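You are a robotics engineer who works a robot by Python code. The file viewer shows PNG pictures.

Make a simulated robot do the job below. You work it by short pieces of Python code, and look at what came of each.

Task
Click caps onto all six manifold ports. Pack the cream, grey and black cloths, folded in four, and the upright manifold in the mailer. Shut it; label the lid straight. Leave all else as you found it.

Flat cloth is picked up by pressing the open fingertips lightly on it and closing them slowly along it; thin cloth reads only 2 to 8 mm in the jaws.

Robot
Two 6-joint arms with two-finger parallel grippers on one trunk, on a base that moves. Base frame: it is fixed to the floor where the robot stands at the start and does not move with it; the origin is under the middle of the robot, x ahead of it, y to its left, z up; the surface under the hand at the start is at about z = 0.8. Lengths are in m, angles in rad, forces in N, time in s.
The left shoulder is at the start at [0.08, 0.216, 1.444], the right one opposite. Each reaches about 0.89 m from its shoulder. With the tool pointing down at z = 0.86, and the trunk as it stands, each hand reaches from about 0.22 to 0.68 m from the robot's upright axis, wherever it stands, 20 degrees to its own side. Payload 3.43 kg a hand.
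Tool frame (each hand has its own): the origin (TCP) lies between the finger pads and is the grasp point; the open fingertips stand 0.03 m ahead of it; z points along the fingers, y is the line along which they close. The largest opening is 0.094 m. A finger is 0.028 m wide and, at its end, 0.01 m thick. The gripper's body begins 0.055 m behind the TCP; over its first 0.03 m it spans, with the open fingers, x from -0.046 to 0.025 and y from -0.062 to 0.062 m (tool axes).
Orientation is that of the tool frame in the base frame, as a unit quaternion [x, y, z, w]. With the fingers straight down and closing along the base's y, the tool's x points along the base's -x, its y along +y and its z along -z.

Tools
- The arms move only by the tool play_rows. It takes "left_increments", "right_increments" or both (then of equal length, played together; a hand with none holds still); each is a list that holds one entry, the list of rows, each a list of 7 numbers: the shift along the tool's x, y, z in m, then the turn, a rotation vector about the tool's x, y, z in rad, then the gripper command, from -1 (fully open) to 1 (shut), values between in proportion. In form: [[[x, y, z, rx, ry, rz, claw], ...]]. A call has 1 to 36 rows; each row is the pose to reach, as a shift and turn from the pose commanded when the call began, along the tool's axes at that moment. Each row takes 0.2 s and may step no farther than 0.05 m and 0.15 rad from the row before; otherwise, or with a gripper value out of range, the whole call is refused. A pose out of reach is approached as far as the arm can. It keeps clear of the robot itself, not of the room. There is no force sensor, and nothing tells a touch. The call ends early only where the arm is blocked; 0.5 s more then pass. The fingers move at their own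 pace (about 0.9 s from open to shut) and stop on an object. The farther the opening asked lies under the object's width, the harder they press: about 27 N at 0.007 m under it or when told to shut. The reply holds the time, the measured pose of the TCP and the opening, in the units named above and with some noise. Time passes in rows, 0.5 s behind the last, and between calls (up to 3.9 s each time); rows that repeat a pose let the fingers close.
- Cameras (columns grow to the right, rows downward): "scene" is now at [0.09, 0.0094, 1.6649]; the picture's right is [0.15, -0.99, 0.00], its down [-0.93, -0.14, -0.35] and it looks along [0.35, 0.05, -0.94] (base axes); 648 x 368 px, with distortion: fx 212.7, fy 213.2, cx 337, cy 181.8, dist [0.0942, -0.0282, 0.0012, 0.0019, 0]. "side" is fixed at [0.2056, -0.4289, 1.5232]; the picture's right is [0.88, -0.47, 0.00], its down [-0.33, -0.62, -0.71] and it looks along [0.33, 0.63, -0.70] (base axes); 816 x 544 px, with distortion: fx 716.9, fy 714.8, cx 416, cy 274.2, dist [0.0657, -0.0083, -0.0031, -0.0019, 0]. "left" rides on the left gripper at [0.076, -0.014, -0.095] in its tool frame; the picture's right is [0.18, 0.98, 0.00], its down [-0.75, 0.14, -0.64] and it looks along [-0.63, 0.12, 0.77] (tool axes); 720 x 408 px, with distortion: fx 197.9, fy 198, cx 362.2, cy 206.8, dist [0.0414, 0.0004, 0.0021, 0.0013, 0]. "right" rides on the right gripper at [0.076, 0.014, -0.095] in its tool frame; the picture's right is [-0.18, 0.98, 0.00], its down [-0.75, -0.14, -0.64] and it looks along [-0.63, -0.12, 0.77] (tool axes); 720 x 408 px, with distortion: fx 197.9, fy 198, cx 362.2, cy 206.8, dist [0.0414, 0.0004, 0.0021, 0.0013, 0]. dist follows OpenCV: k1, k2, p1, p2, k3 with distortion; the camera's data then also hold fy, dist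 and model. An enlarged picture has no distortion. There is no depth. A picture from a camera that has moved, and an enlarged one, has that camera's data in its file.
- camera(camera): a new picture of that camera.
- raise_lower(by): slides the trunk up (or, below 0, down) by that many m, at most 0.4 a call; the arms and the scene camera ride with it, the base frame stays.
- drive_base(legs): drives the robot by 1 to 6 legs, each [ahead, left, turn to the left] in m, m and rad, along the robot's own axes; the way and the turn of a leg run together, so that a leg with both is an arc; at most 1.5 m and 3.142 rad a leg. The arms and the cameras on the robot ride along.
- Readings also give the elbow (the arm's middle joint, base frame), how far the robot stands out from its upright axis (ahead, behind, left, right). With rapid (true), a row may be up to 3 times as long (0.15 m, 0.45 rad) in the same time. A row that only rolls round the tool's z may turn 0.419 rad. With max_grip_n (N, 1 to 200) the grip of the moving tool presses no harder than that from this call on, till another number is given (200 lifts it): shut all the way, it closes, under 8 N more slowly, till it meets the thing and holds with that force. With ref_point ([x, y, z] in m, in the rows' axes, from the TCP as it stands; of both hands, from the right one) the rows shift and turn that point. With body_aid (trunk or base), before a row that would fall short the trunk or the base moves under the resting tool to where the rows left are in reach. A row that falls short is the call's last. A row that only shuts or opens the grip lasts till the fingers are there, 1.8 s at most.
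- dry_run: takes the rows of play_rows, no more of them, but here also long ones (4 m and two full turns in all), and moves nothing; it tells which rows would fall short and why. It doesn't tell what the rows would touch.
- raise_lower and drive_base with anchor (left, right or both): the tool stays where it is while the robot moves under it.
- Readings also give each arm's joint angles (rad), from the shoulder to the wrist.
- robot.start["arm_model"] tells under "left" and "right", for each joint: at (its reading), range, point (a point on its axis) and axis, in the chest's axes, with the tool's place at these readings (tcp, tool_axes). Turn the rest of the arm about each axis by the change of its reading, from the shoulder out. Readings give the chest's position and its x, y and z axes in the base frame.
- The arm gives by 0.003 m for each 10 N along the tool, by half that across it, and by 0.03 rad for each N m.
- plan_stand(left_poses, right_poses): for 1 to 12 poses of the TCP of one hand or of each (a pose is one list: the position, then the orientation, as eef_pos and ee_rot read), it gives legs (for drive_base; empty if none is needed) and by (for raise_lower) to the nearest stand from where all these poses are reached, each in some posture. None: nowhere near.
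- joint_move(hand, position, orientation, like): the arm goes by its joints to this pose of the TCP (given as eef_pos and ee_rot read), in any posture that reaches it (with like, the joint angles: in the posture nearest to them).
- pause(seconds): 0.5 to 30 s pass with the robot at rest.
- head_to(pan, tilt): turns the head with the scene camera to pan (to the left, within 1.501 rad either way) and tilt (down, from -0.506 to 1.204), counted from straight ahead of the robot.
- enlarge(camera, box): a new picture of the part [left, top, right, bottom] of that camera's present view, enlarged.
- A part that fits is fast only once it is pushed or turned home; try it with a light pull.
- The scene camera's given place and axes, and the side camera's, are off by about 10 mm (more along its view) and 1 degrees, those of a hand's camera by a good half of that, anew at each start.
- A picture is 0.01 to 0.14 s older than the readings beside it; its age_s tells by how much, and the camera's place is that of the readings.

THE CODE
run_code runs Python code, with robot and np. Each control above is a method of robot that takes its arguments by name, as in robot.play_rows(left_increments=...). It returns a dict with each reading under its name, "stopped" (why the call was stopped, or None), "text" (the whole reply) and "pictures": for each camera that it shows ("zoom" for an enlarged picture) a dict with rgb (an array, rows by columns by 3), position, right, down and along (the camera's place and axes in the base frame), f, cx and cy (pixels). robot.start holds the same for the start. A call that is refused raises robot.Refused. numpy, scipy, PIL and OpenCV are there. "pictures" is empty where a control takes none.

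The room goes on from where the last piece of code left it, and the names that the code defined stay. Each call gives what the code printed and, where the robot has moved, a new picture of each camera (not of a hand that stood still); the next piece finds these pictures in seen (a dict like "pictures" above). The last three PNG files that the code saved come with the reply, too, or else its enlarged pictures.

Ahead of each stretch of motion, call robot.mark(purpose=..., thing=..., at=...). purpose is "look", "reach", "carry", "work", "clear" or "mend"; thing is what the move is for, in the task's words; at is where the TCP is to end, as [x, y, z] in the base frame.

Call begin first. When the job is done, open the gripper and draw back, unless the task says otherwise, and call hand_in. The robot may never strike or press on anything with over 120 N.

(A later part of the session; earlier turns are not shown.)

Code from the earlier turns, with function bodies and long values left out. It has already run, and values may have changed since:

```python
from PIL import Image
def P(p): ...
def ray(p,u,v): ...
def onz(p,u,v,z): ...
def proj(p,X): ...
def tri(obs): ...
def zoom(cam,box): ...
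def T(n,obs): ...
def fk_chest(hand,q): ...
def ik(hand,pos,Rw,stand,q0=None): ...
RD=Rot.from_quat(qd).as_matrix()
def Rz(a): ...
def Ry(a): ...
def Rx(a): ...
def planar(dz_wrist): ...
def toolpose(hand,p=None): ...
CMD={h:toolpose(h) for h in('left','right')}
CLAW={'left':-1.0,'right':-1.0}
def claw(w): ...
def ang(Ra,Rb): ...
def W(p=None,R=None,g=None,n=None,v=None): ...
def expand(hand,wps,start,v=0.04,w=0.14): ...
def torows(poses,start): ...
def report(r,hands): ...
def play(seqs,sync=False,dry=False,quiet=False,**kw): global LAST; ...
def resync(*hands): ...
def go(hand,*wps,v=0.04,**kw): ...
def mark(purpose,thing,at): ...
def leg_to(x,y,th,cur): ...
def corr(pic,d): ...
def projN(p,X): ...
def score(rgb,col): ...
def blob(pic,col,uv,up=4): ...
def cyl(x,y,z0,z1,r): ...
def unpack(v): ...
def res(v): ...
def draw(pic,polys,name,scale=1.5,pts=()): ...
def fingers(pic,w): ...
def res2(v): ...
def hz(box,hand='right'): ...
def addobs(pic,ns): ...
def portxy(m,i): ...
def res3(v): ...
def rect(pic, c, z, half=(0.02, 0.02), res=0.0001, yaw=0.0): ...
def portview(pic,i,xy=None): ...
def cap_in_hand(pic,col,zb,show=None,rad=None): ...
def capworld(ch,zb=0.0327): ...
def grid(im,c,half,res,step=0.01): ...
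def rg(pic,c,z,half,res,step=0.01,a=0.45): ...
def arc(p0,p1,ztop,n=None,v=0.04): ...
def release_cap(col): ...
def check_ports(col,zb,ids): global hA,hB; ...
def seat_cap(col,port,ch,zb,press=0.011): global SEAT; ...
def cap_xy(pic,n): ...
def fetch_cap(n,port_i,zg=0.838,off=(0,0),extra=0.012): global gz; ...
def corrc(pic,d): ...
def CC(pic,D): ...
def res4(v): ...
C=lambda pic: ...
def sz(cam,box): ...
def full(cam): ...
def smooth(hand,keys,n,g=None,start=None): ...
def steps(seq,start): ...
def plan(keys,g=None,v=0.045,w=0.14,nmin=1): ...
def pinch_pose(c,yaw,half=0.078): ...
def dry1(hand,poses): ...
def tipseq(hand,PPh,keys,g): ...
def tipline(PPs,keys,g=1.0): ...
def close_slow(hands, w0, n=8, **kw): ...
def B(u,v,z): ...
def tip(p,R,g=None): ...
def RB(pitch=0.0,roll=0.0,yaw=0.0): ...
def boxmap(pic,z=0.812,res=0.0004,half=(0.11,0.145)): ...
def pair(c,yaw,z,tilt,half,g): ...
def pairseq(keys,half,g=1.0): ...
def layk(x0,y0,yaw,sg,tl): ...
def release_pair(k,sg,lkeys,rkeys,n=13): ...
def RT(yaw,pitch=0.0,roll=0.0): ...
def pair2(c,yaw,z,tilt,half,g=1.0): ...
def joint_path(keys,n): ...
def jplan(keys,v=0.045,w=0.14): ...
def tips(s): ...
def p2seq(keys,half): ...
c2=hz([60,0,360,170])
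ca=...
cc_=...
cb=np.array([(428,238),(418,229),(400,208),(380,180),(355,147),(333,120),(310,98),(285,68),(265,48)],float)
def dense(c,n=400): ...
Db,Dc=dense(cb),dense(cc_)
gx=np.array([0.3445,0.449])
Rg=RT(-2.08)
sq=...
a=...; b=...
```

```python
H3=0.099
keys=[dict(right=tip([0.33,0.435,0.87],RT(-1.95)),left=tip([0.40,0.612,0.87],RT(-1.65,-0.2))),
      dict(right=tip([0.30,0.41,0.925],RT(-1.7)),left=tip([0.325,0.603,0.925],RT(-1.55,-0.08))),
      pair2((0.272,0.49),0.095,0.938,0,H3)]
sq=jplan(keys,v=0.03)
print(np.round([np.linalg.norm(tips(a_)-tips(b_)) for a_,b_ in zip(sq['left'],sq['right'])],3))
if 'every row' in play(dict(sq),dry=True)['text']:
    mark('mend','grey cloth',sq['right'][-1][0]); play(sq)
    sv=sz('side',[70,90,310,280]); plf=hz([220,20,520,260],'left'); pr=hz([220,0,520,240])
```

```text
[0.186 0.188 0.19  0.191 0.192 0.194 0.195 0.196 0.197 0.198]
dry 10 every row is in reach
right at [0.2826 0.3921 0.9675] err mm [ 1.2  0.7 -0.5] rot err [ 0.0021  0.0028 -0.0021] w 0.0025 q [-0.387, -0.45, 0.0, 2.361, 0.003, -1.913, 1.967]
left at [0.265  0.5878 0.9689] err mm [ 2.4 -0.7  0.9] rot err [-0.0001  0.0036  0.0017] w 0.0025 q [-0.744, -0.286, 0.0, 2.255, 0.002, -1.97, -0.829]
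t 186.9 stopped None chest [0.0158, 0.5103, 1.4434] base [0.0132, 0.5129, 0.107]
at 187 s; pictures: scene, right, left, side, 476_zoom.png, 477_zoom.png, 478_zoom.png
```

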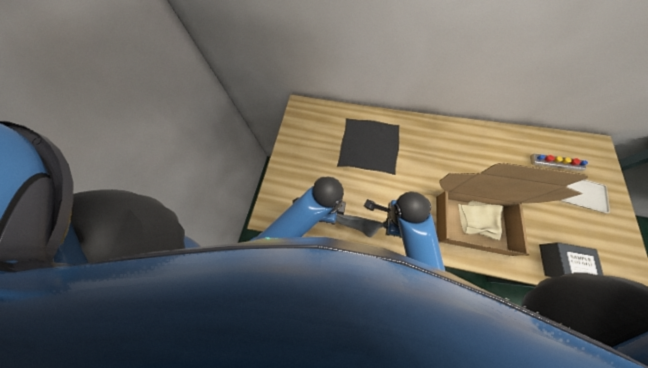

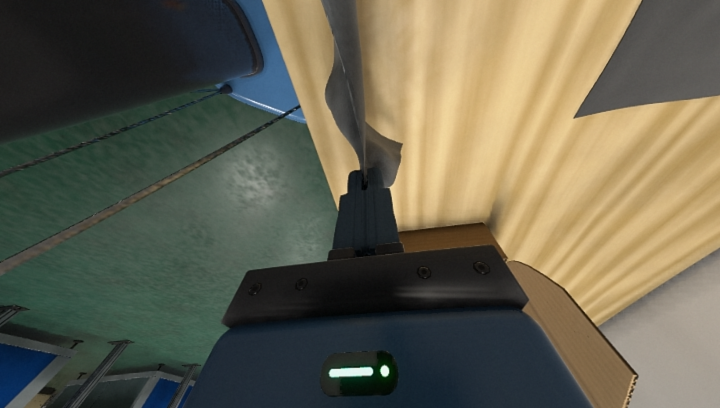

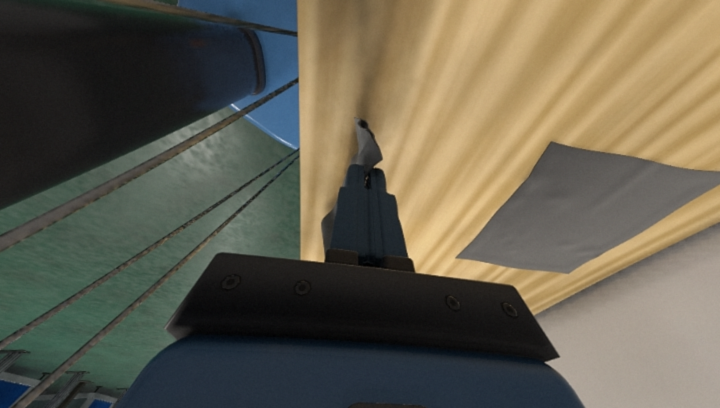

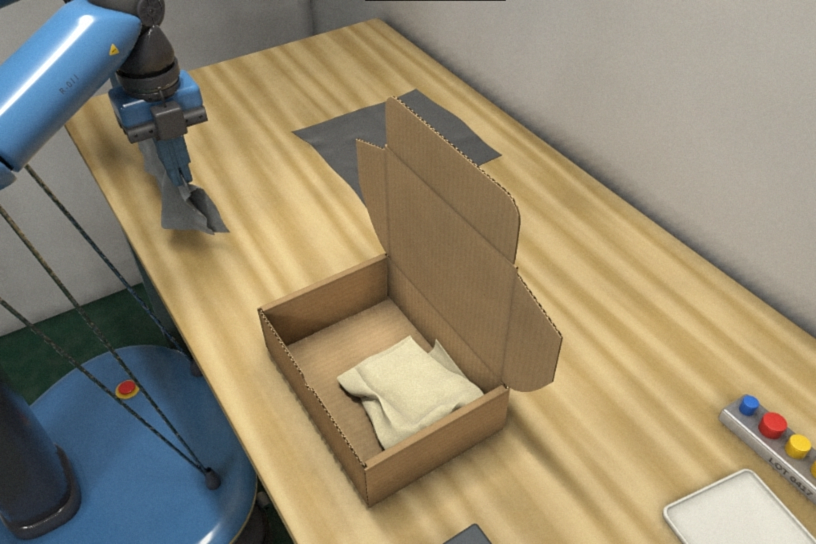

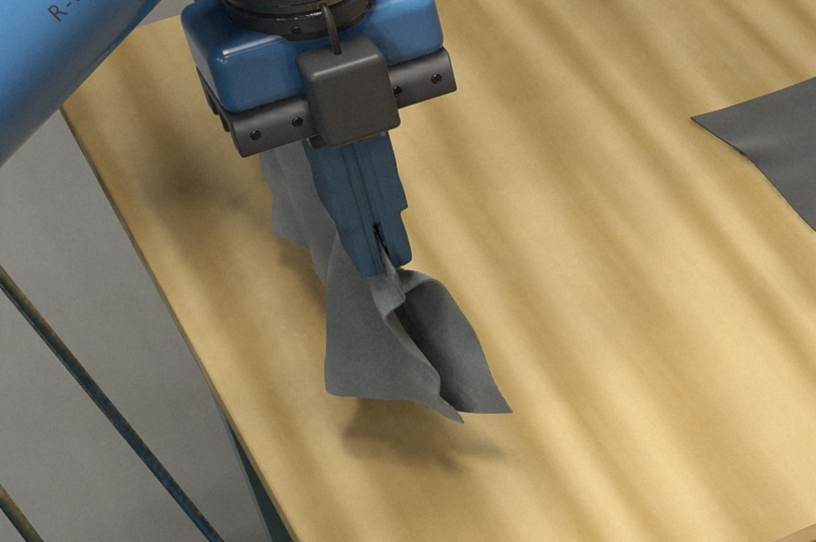

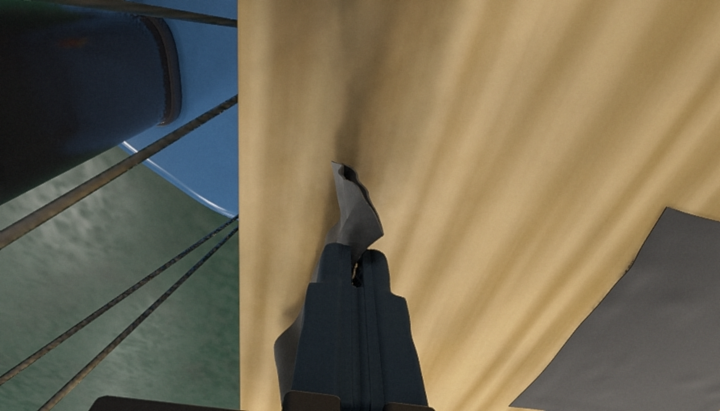

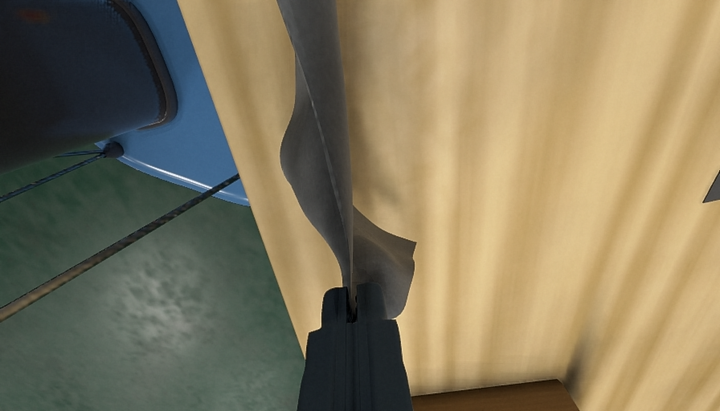

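```python
out=[(x,0.49+(x-0.272)*0.095,0.095,z,0.0) for x,z in((0.285,0.94),(0.315,0.941),(0.355,0.941),(0.395,0.941),(0.43,0.94),(0.455,0.939),(0.467,0.937),(0.47,0.935))]
lay2=layk(0.47,0.509,0.095,-1,0.2)
A=p2seq(out+lay2,H3)
x,y,yaw,z,tl=lay2[-1]
rel=p2seq([(x-0.026,y,yaw,z+0.008,0.1,0),(x-0.03,y,yaw,z+0.03,0.03,0)],H3)
if 'every row' in play({h:A[h]+rel[h] for h in A},dry=True)['text']:
    mark('work','grey cloth',A['right'][-1][0]); play(A)
    plf=hz([230,40,650,270],'left'); sv=sz('side',[130,110,370,290]); c_=sz('scene',[300,150,440,250])
```

```text
dry 20 every row is in reach
left at [0.2764 0.5887 0.8423] err mm [ 2.  -1.2  0.9] rot err [0.0029 0.0039 0.0034] w 0.0025 q [-0.836, -0.368, 0.0, 1.902, -0.148, -1.407, -0.721]
right at [0.2949 0.393  0.842 ] err mm [1.6 0.2 0.6] rot err [ 0.0043  0.0069 -0.0055] w 0.0025 q [-0.449, -0.527, 0.0, 1.997, -0.084, -1.295, 2.046]
t 192.1 stopped None chest [0.0159, 0.5102, 1.4434] base [0.0132, 0.5128, 0.107]
at 192 s; pictures: scene, right, left, side, 484_zoom.png, 485_zoom.png, 486_zoom.png
```

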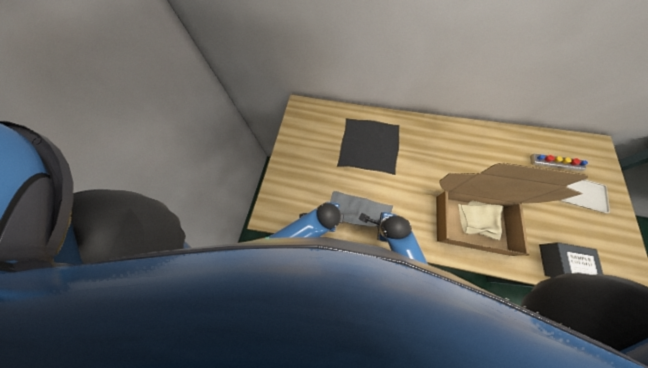

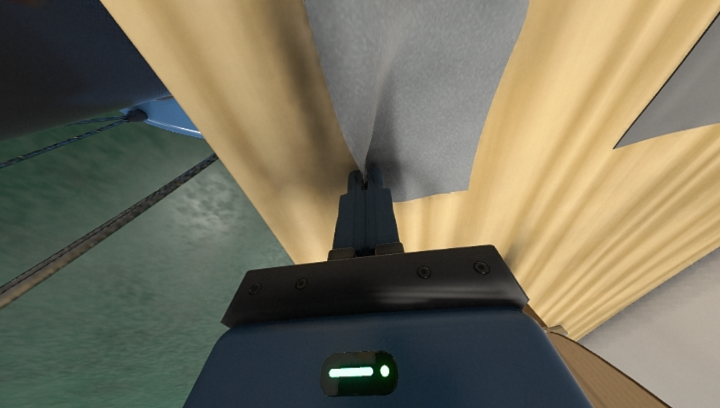

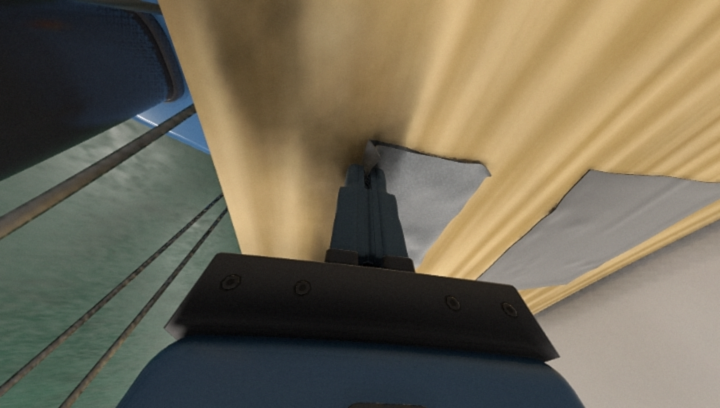

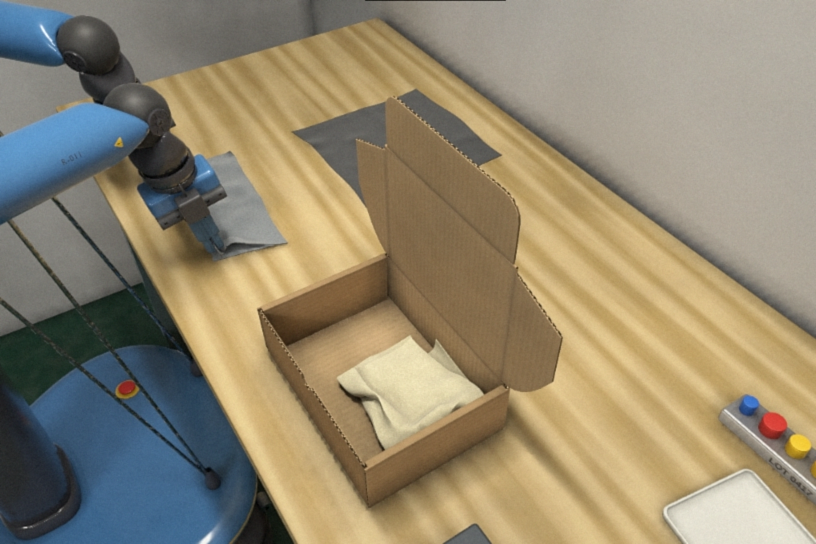

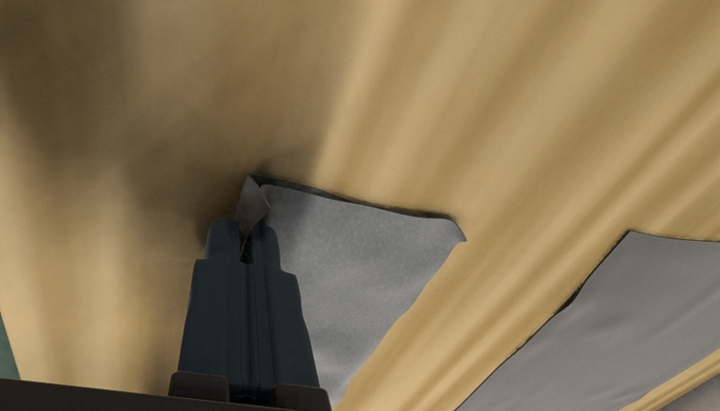

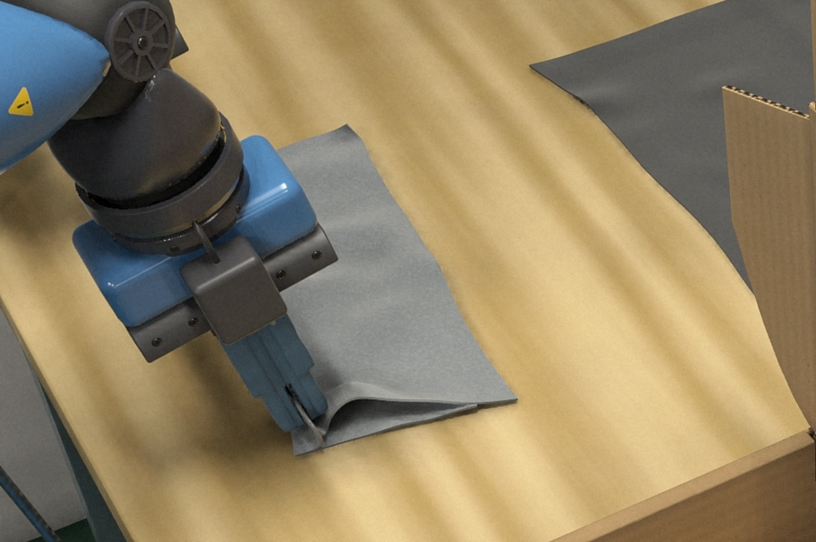

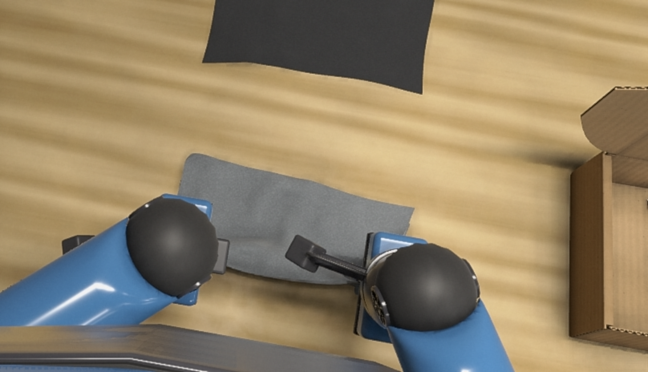

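```python
x,y,yaw,z,tl=lay2[-1]
sq=p2seq([(x,y,yaw,z,tl,claw(0.014)),(x-0.012,y-0.001,yaw,z+0.001,0.16,claw(0.016)),(x-0.026,y-0.002,yaw,z+0.008,0.1,claw(0.018)),(x-0.03,y-0.003,yaw,z+0.032,0.03,claw(0.02))],H3)
old=dict(CLAW); CLAW.update(left=claw(0.02),right=claw(0.02)); n=14
sq['left']+=smooth('left',[([0.29,0.65,0.91],Rz(0.11-np.pi/2)@RD),([0.44,0.73,0.93],)],n,claw(0.04),sq['left'][-1][:2])
sq['right']+=smooth('right',[([0.295,0.42,0.895],RT(-1.0)),([0.335,0.492,0.89],RB(0))],n,claw(0.04),sq['right'][-1][:2]); CLAW.update(old)
print([steps(sq[h],CMD[h]) for h in sq])
if 'every row' in play(dict(sq),dry=True)['text']:
    mark('clear','grey cloth',sq['right'][-1][0]); play(sq)
    pr=hz([100,0,620,280]); sv=sz('side',[130,110,370,290])
    Image.fromarray(np.hstack([rg(C(pr),(0.335,0.495),0.802,(0.11,0.16),0.0005,0.02,0.25),rg(C(sv),(0.335,0.495),0.802,(0.11,0.16),0.0005,0.02,0.25)])).save('a.png')
    Image.fromarray(pr['rgb']).save('b.png');Image.fromarray(sv['rgb']).save('c.png')
```

```text
[(np.float64(0.02422542569640022), 0.06999999999999999), (np.float64(0.024225425696400217), 0.12183901521992316)]
dry 18 every row is in reach
left at [0.4415 0.7293 0.9302] err mm [ 1.5 -0.7  0.2] rot err [0.0026 0.0073 0.0035] w 0.0397 q [-0.108, 0.049, 0.0, 1.803, -0.002, -1.859, -1.449]
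right at [0.3363 0.492  0.8899] err mm [ 1.3  0.  -0.1] rot err [-0.0025  0.0026 -0.0057] w 0.0405 q [-0.609, -0.183, 0.0, 1.915, 0.0, -1.735, 0.62]
t 196.7 stopped None chest [0.0156, 0.5101, 1.4434] base [0.0132, 0.5128, 0.107]
at 197 s; pictures: scene, right, left, side, a.png, b.png, c.png
```

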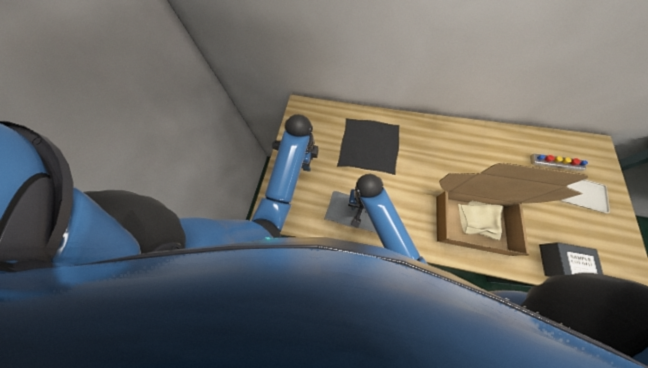

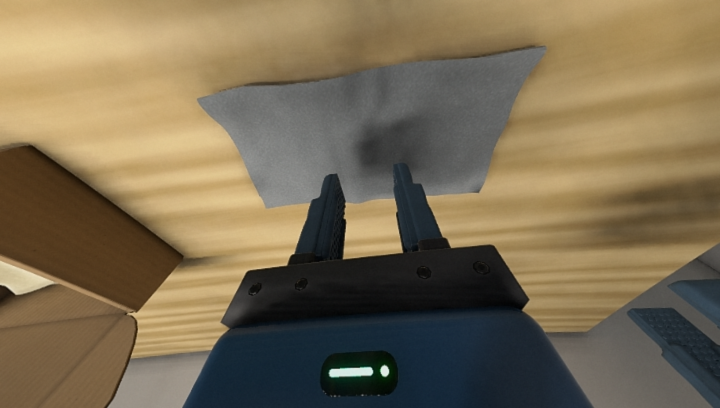

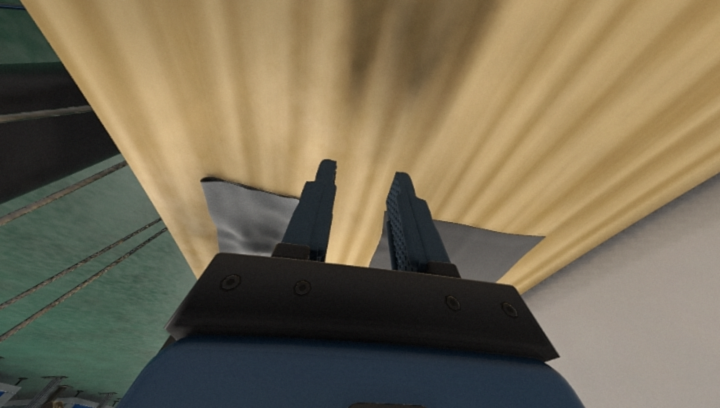

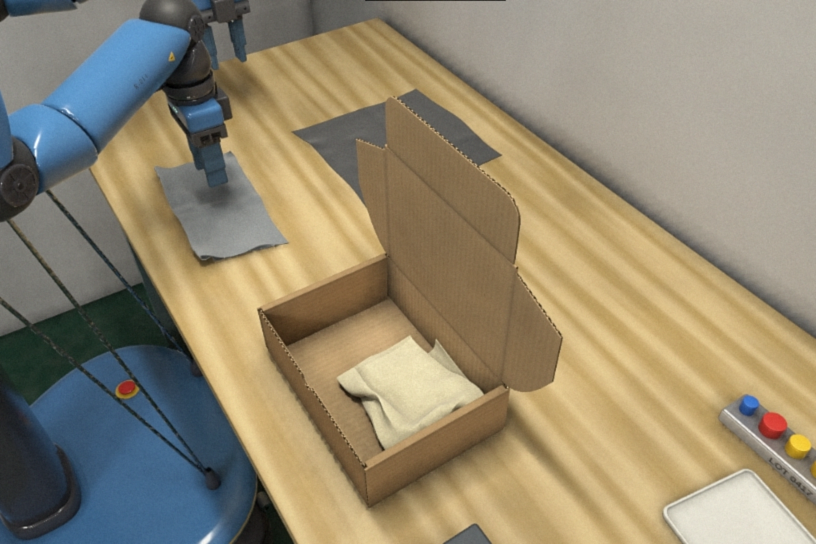

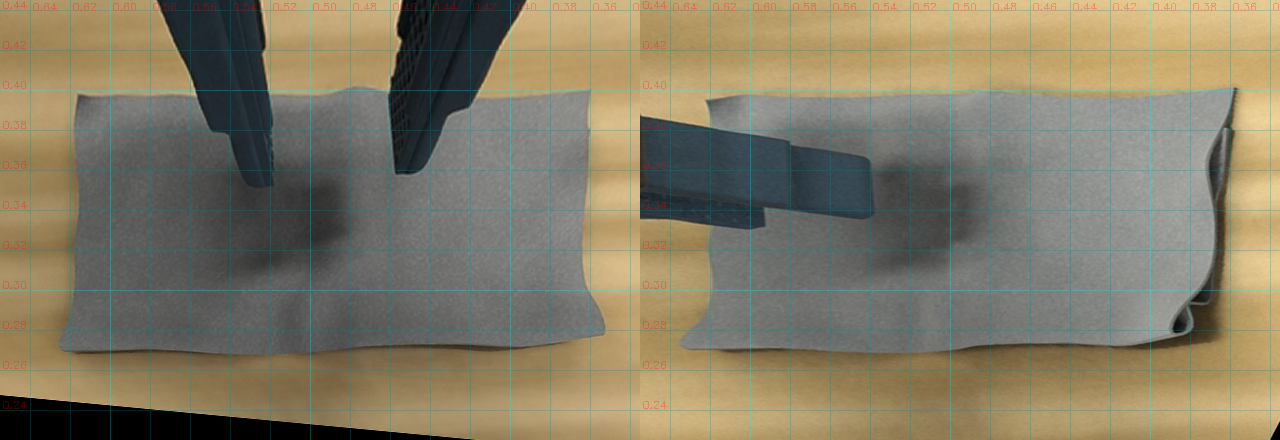

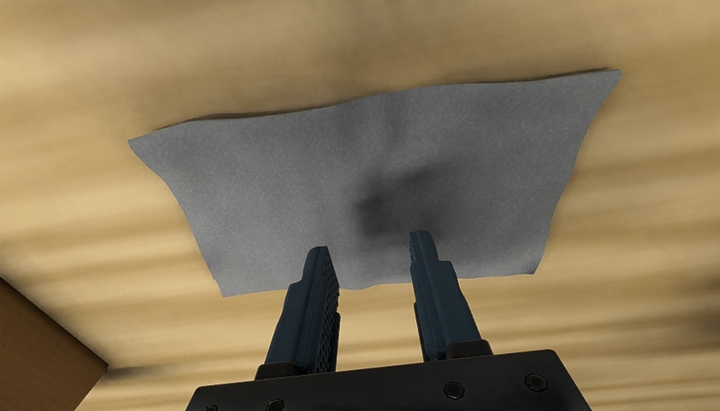

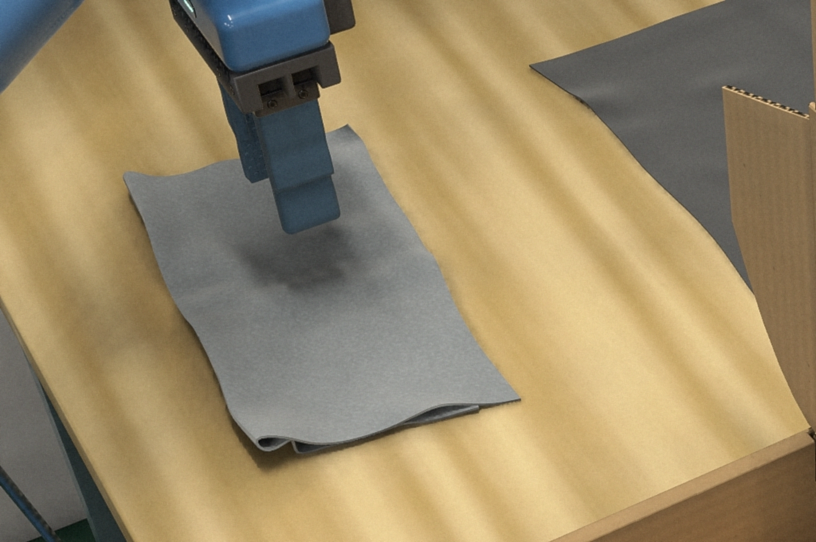

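```python
R2=Rz(0.005)@RD
xy=np.array([0.3345,0.490]); mark('reach','grey cloth',[*xy,0.831])
go('right',W([*xy,0.86],R2,claw(0.054),n=1),W([*xy,0.841],n=1),W([*xy,0.834],n=1),W([*xy,0.8308],n=1))
def close_rows(hands,w0,n=6):
    return play({h:[(CMD[h][0],CMD[h][1],claw(w)) for w in np.linspace(w0,0,n+1)[1:]] for h in hands})
mark('work','grey cloth',CMD['right'][0]); close_rows(['right'],0.054,6)
pr=hz([250,70,490,260]); sv=sz('side',[150,140,310,270])
```

```text
right at [0.3363 0.4904 0.8324] err mm [1.8 0.4 1.6] rot err [-0.0007  0.0011  0.0007] w 0.0533 q [-0.604, -0.18, 0.0, 1.73, 0.0, -1.552, 0.698]
t 197.9 stopped None chest [0.0152, 0.5099, 1.4436] base [0.0131, 0.5128, 0.107]
right at [0.3361 0.4905 0.8325] err mm [1.6 0.5 1.7] rot err [ 0.0005 -0.0013 -0.0024] w 0.0076 q [-0.606, -0.182, 0.0, 1.731, 0.0, -1.55, 0.703]
t 205.9 stopped None chest [0.0153, 0.51, 1.4434] base [0.0132, 0.5128, 0.107]
at 206 s; pictures: scene, right, side, 499_zoom.png, 500_zoom.png
```

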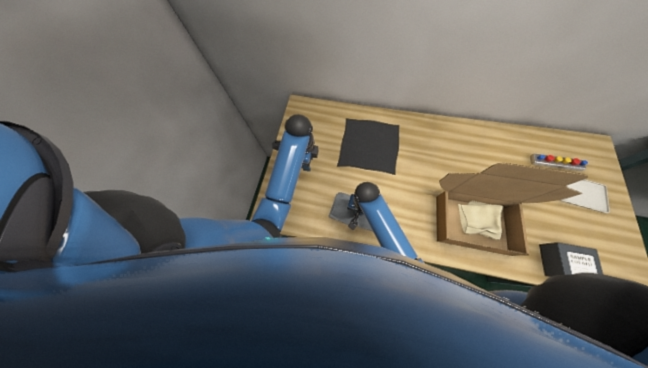

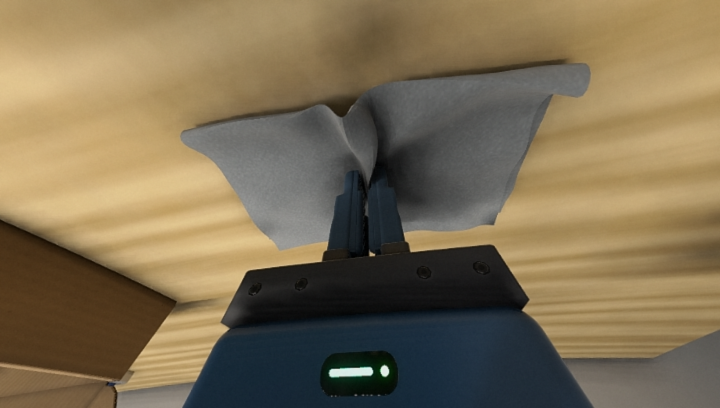

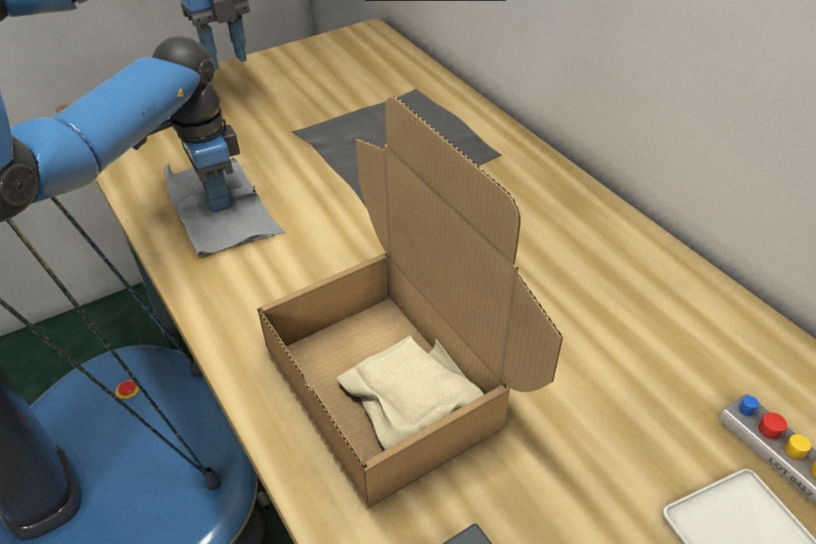

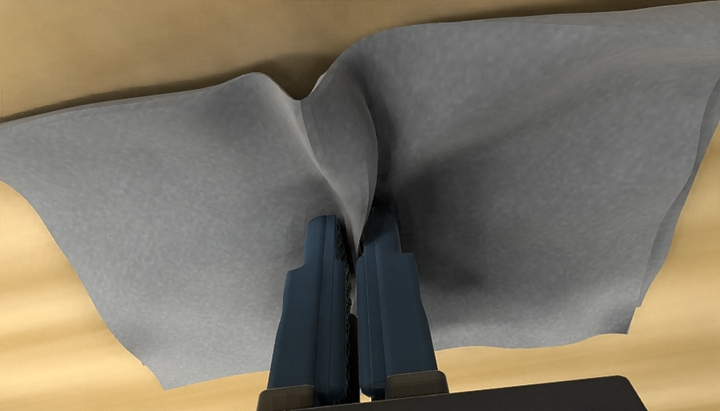

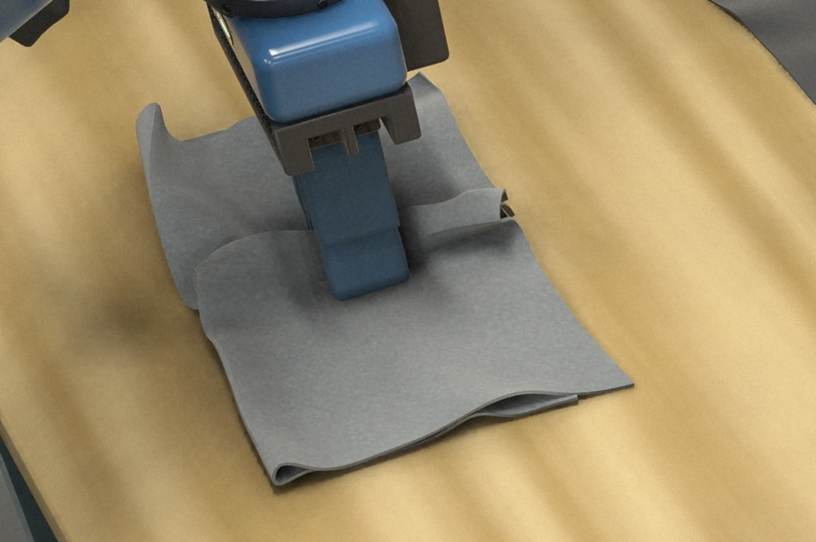

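```python
mark('carry','grey cloth',[*xy,0.872])
go('right',W([*xy,0.845],n=1),W([*xy,0.872],n=2))
pr=hz([250,70,490,260]); sv=sz('side',[150,140,310,270]); plf=hz([170,130,400,280],'left')
```

```text
right at [0.3356 0.4902 0.8718] err mm [ 1.1  0.2 -0.2] rot err [ 0.0007 -0.0006 -0.0022] w 0.0027 q [-0.607, -0.192, 0.0, 1.866, 0.0, -1.672, 0.705]
t 207.1 stopped None chest [0.0162, 0.5102, 1.4434] base [0.0132, 0.5128, 0.107]
at 207 s; pictures: scene, right, side, 504_zoom.png, 505_zoom.png, 506_zoom.png
```

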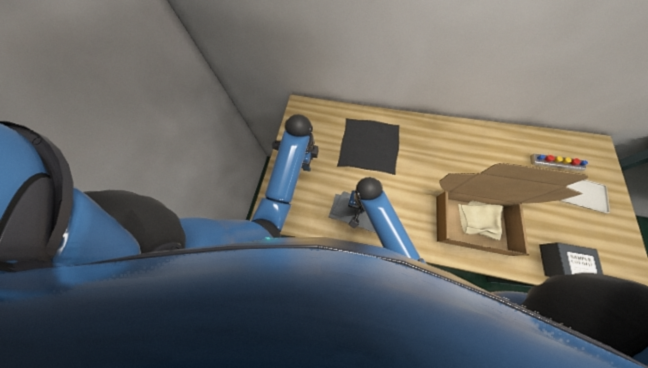

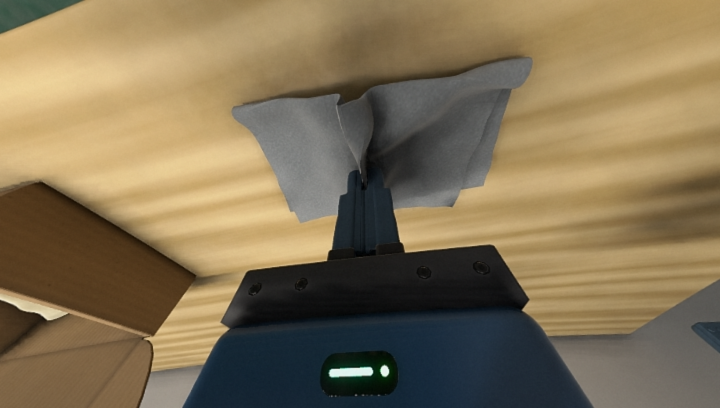

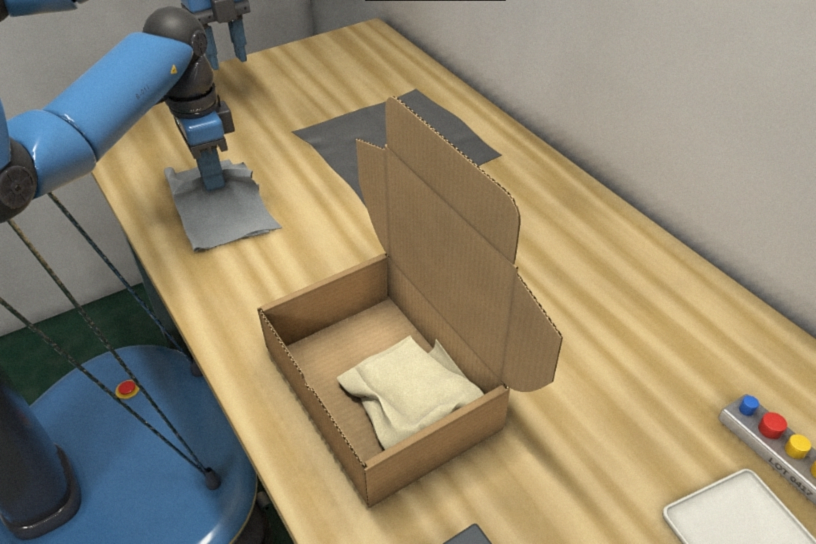

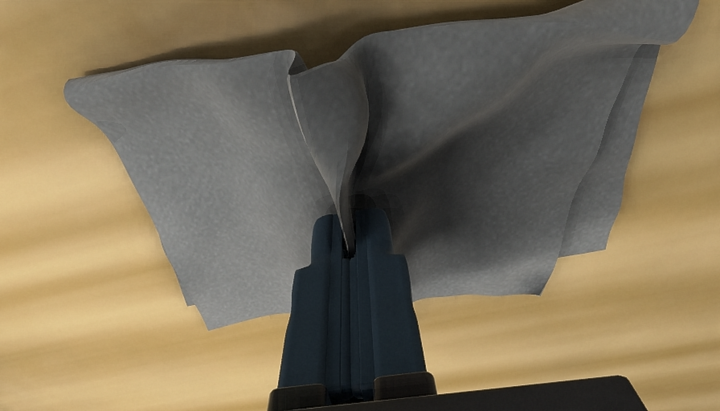

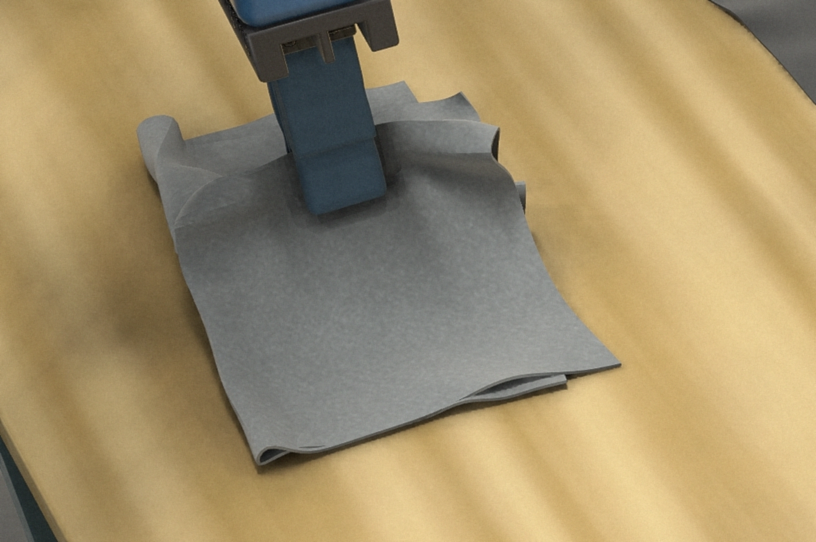

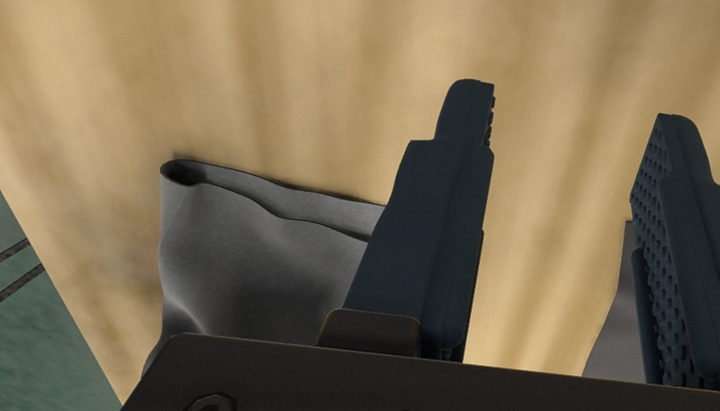

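```python
a=sz('side',[205,145,285,200]); b=hz([300,70,430,200]); c2=sz('scene',[318,180,390,240])
```

```text
at 207 s; pictures: 508_zoom.png, 509_zoom.png, 510_zoom.png
```

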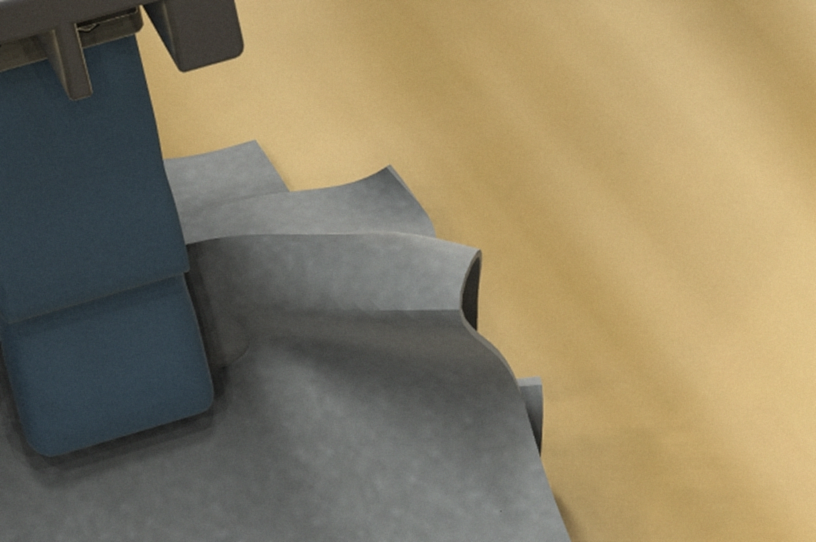

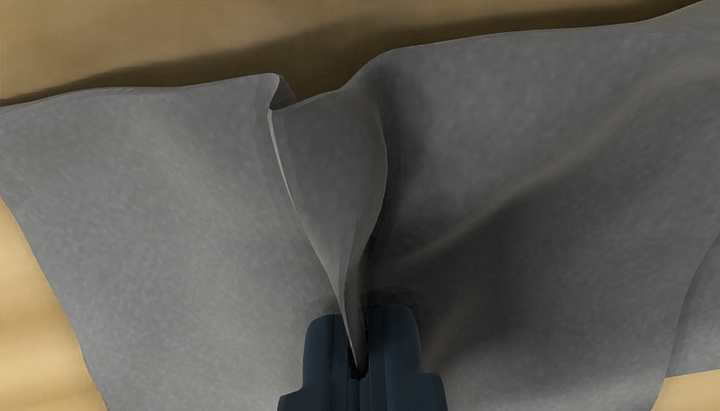

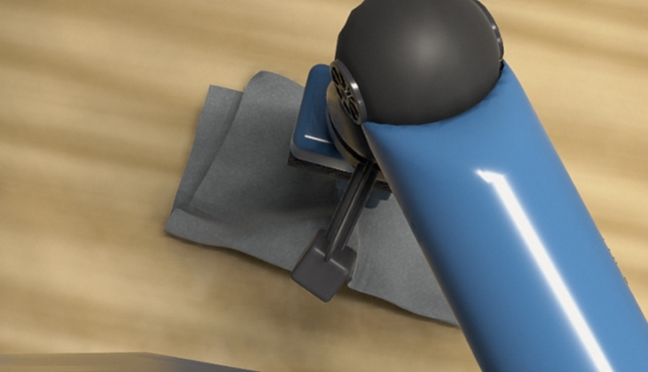

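```python
print(onz(C(a),540,380,0.816))
mark('mend','grey cloth',[*xy,0.831])
go('right',W([*xy,0.851],n=2),W(g=claw(0.056),n=1))
pr=hz([250,70,490,260]); sv=sz('side',[150,140,310,270])
```

```text
[0.4044 0.4945 0.816 ]
right at [0.3357 0.4902 0.8509] err mm [ 1.2  0.2 -0.1] rot err [-0.0008  0.0007 -0.0025] w 0.0554 q [-0.606, -0.188, 0.0, 1.796, 0.0, -1.609, 0.703]
t 208.6 stopped None chest [0.0159, 0.5102, 1.4434] base [0.0132, 0.5128, 0.107]
at 209 s; pictures: scene, right, side, 513_zoom.png, 514_zoom.png
```

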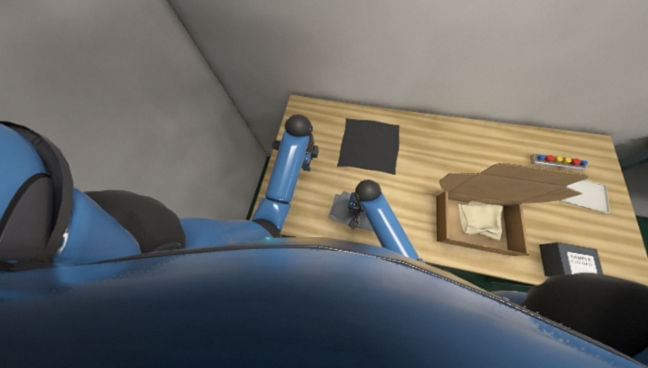

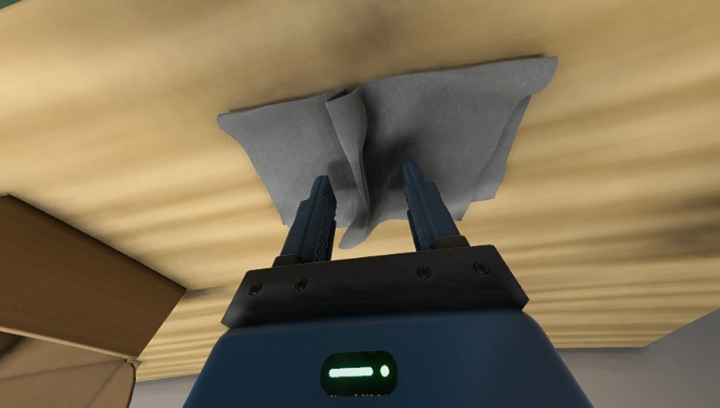

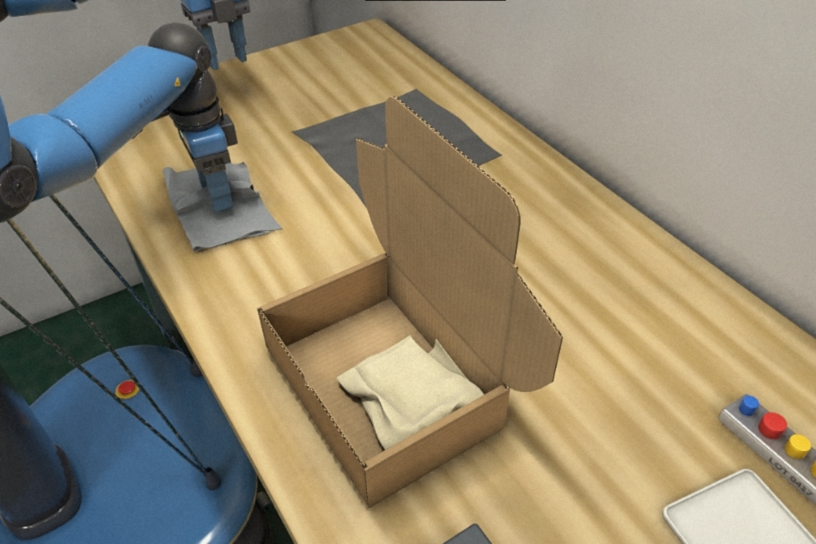

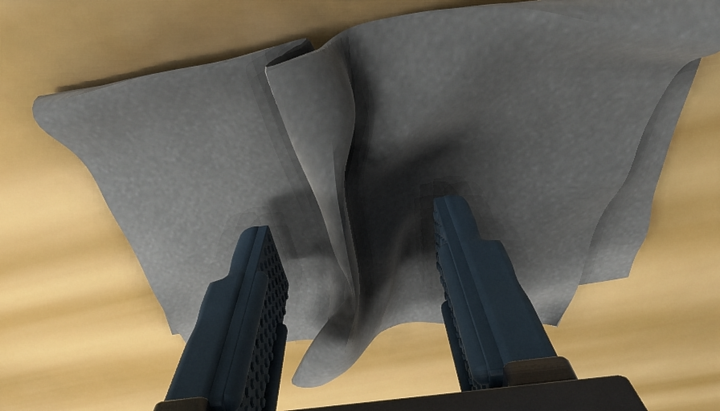

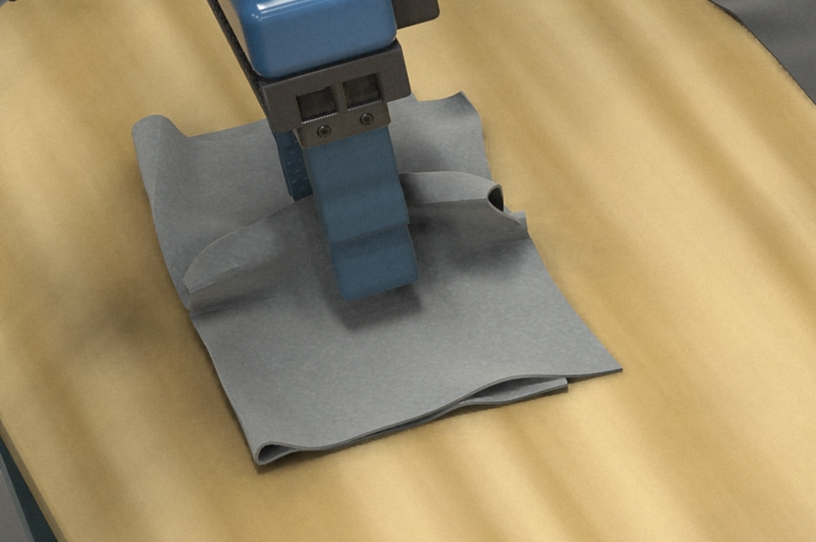

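```python
go('right',W([*xy,0.838],g=claw(0.038),n=2),W([*xy,0.831],n=1),W(g=claw(0.027),n=1),W(g=claw(0.016),n=1))
r=go('right',W([*xy,0.8355],n=1),W(g=1.0,n=1))
pr=hz([250,70,490,260]); sv=sz('side',[150,140,310,270])
```

```text
right at [0.336  0.4903 0.8327] err mm [1.5 0.3 1.7] rot err [ 0.0026 -0.0017 -0.0025] w 0.0164 q [-0.604, -0.183, 0.0, 1.735, 0.002, -1.548, 0.702]
t 210.8 stopped None chest [0.0155, 0.5104, 1.4435] base [0.0132, 0.5129, 0.107]
right at [0.3355 0.4903 0.8356] err mm [1.  0.3 0.1] rot err [ 0.0031 -0.0014 -0.0025] w 0.0078 q [-0.606, -0.187, 0.0, 1.747, 0.002, -1.557, 0.703]
t 216.1 stopped None chest [0.0159, 0.5102, 1.4434] base [0.0132, 0.5128, 0.107]
at 216 s; pictures: scene, right, side, 520_zoom.png, 521_zoom.png
```

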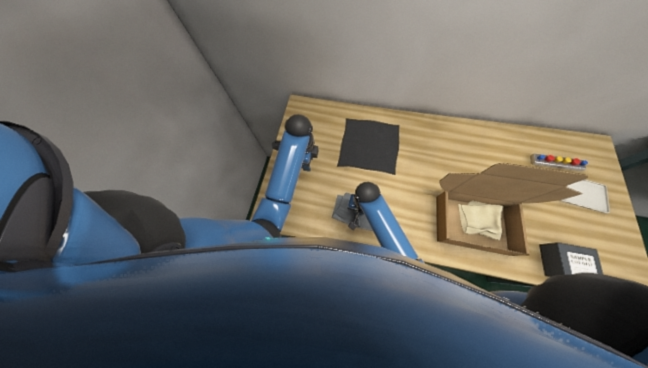

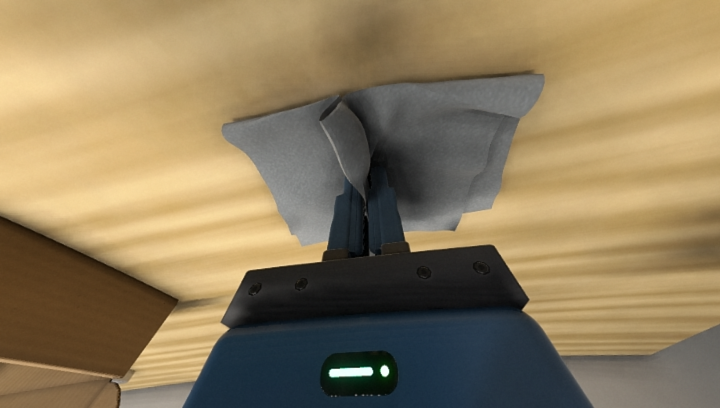

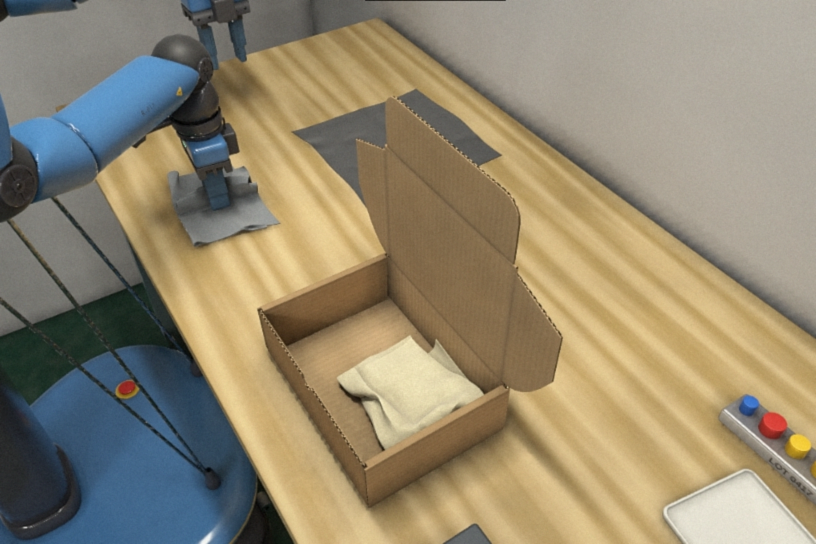

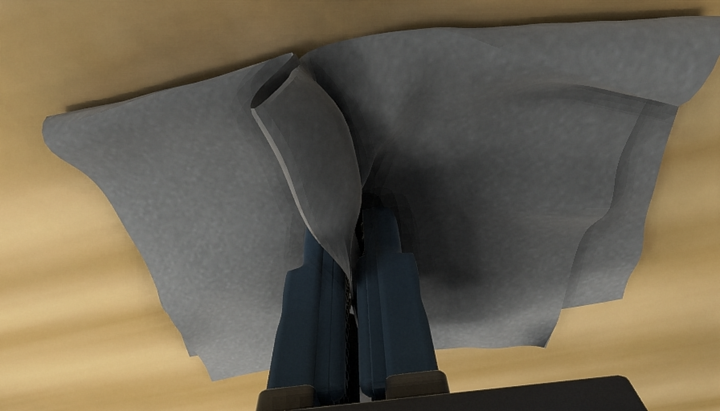

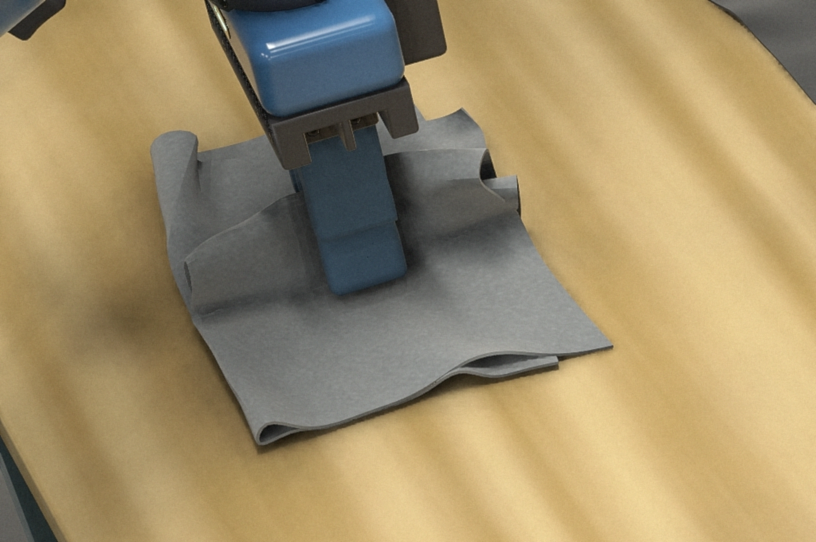

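```python
go('right',W([*xy,0.8565],n=4))
pr=hz([250,70,490,260]); sv=sz('side',[150,140,310,270])
```

```text
right at [0.336  0.4903 0.8561] err mm [ 1.5  0.3 -0.4] rot err [ 0.0039 -0.0025 -0.0026] w 0.0078 q [-0.606, -0.192, 0.0, 1.815, 0.002, -1.62, 0.703]
t 217.2 stopped None chest [0.0159, 0.5102, 1.4434] base [0.0132, 0.5128, 0.107]
at 217 s; pictures: scene, right, side, 525_zoom.png, 526_zoom.png
```

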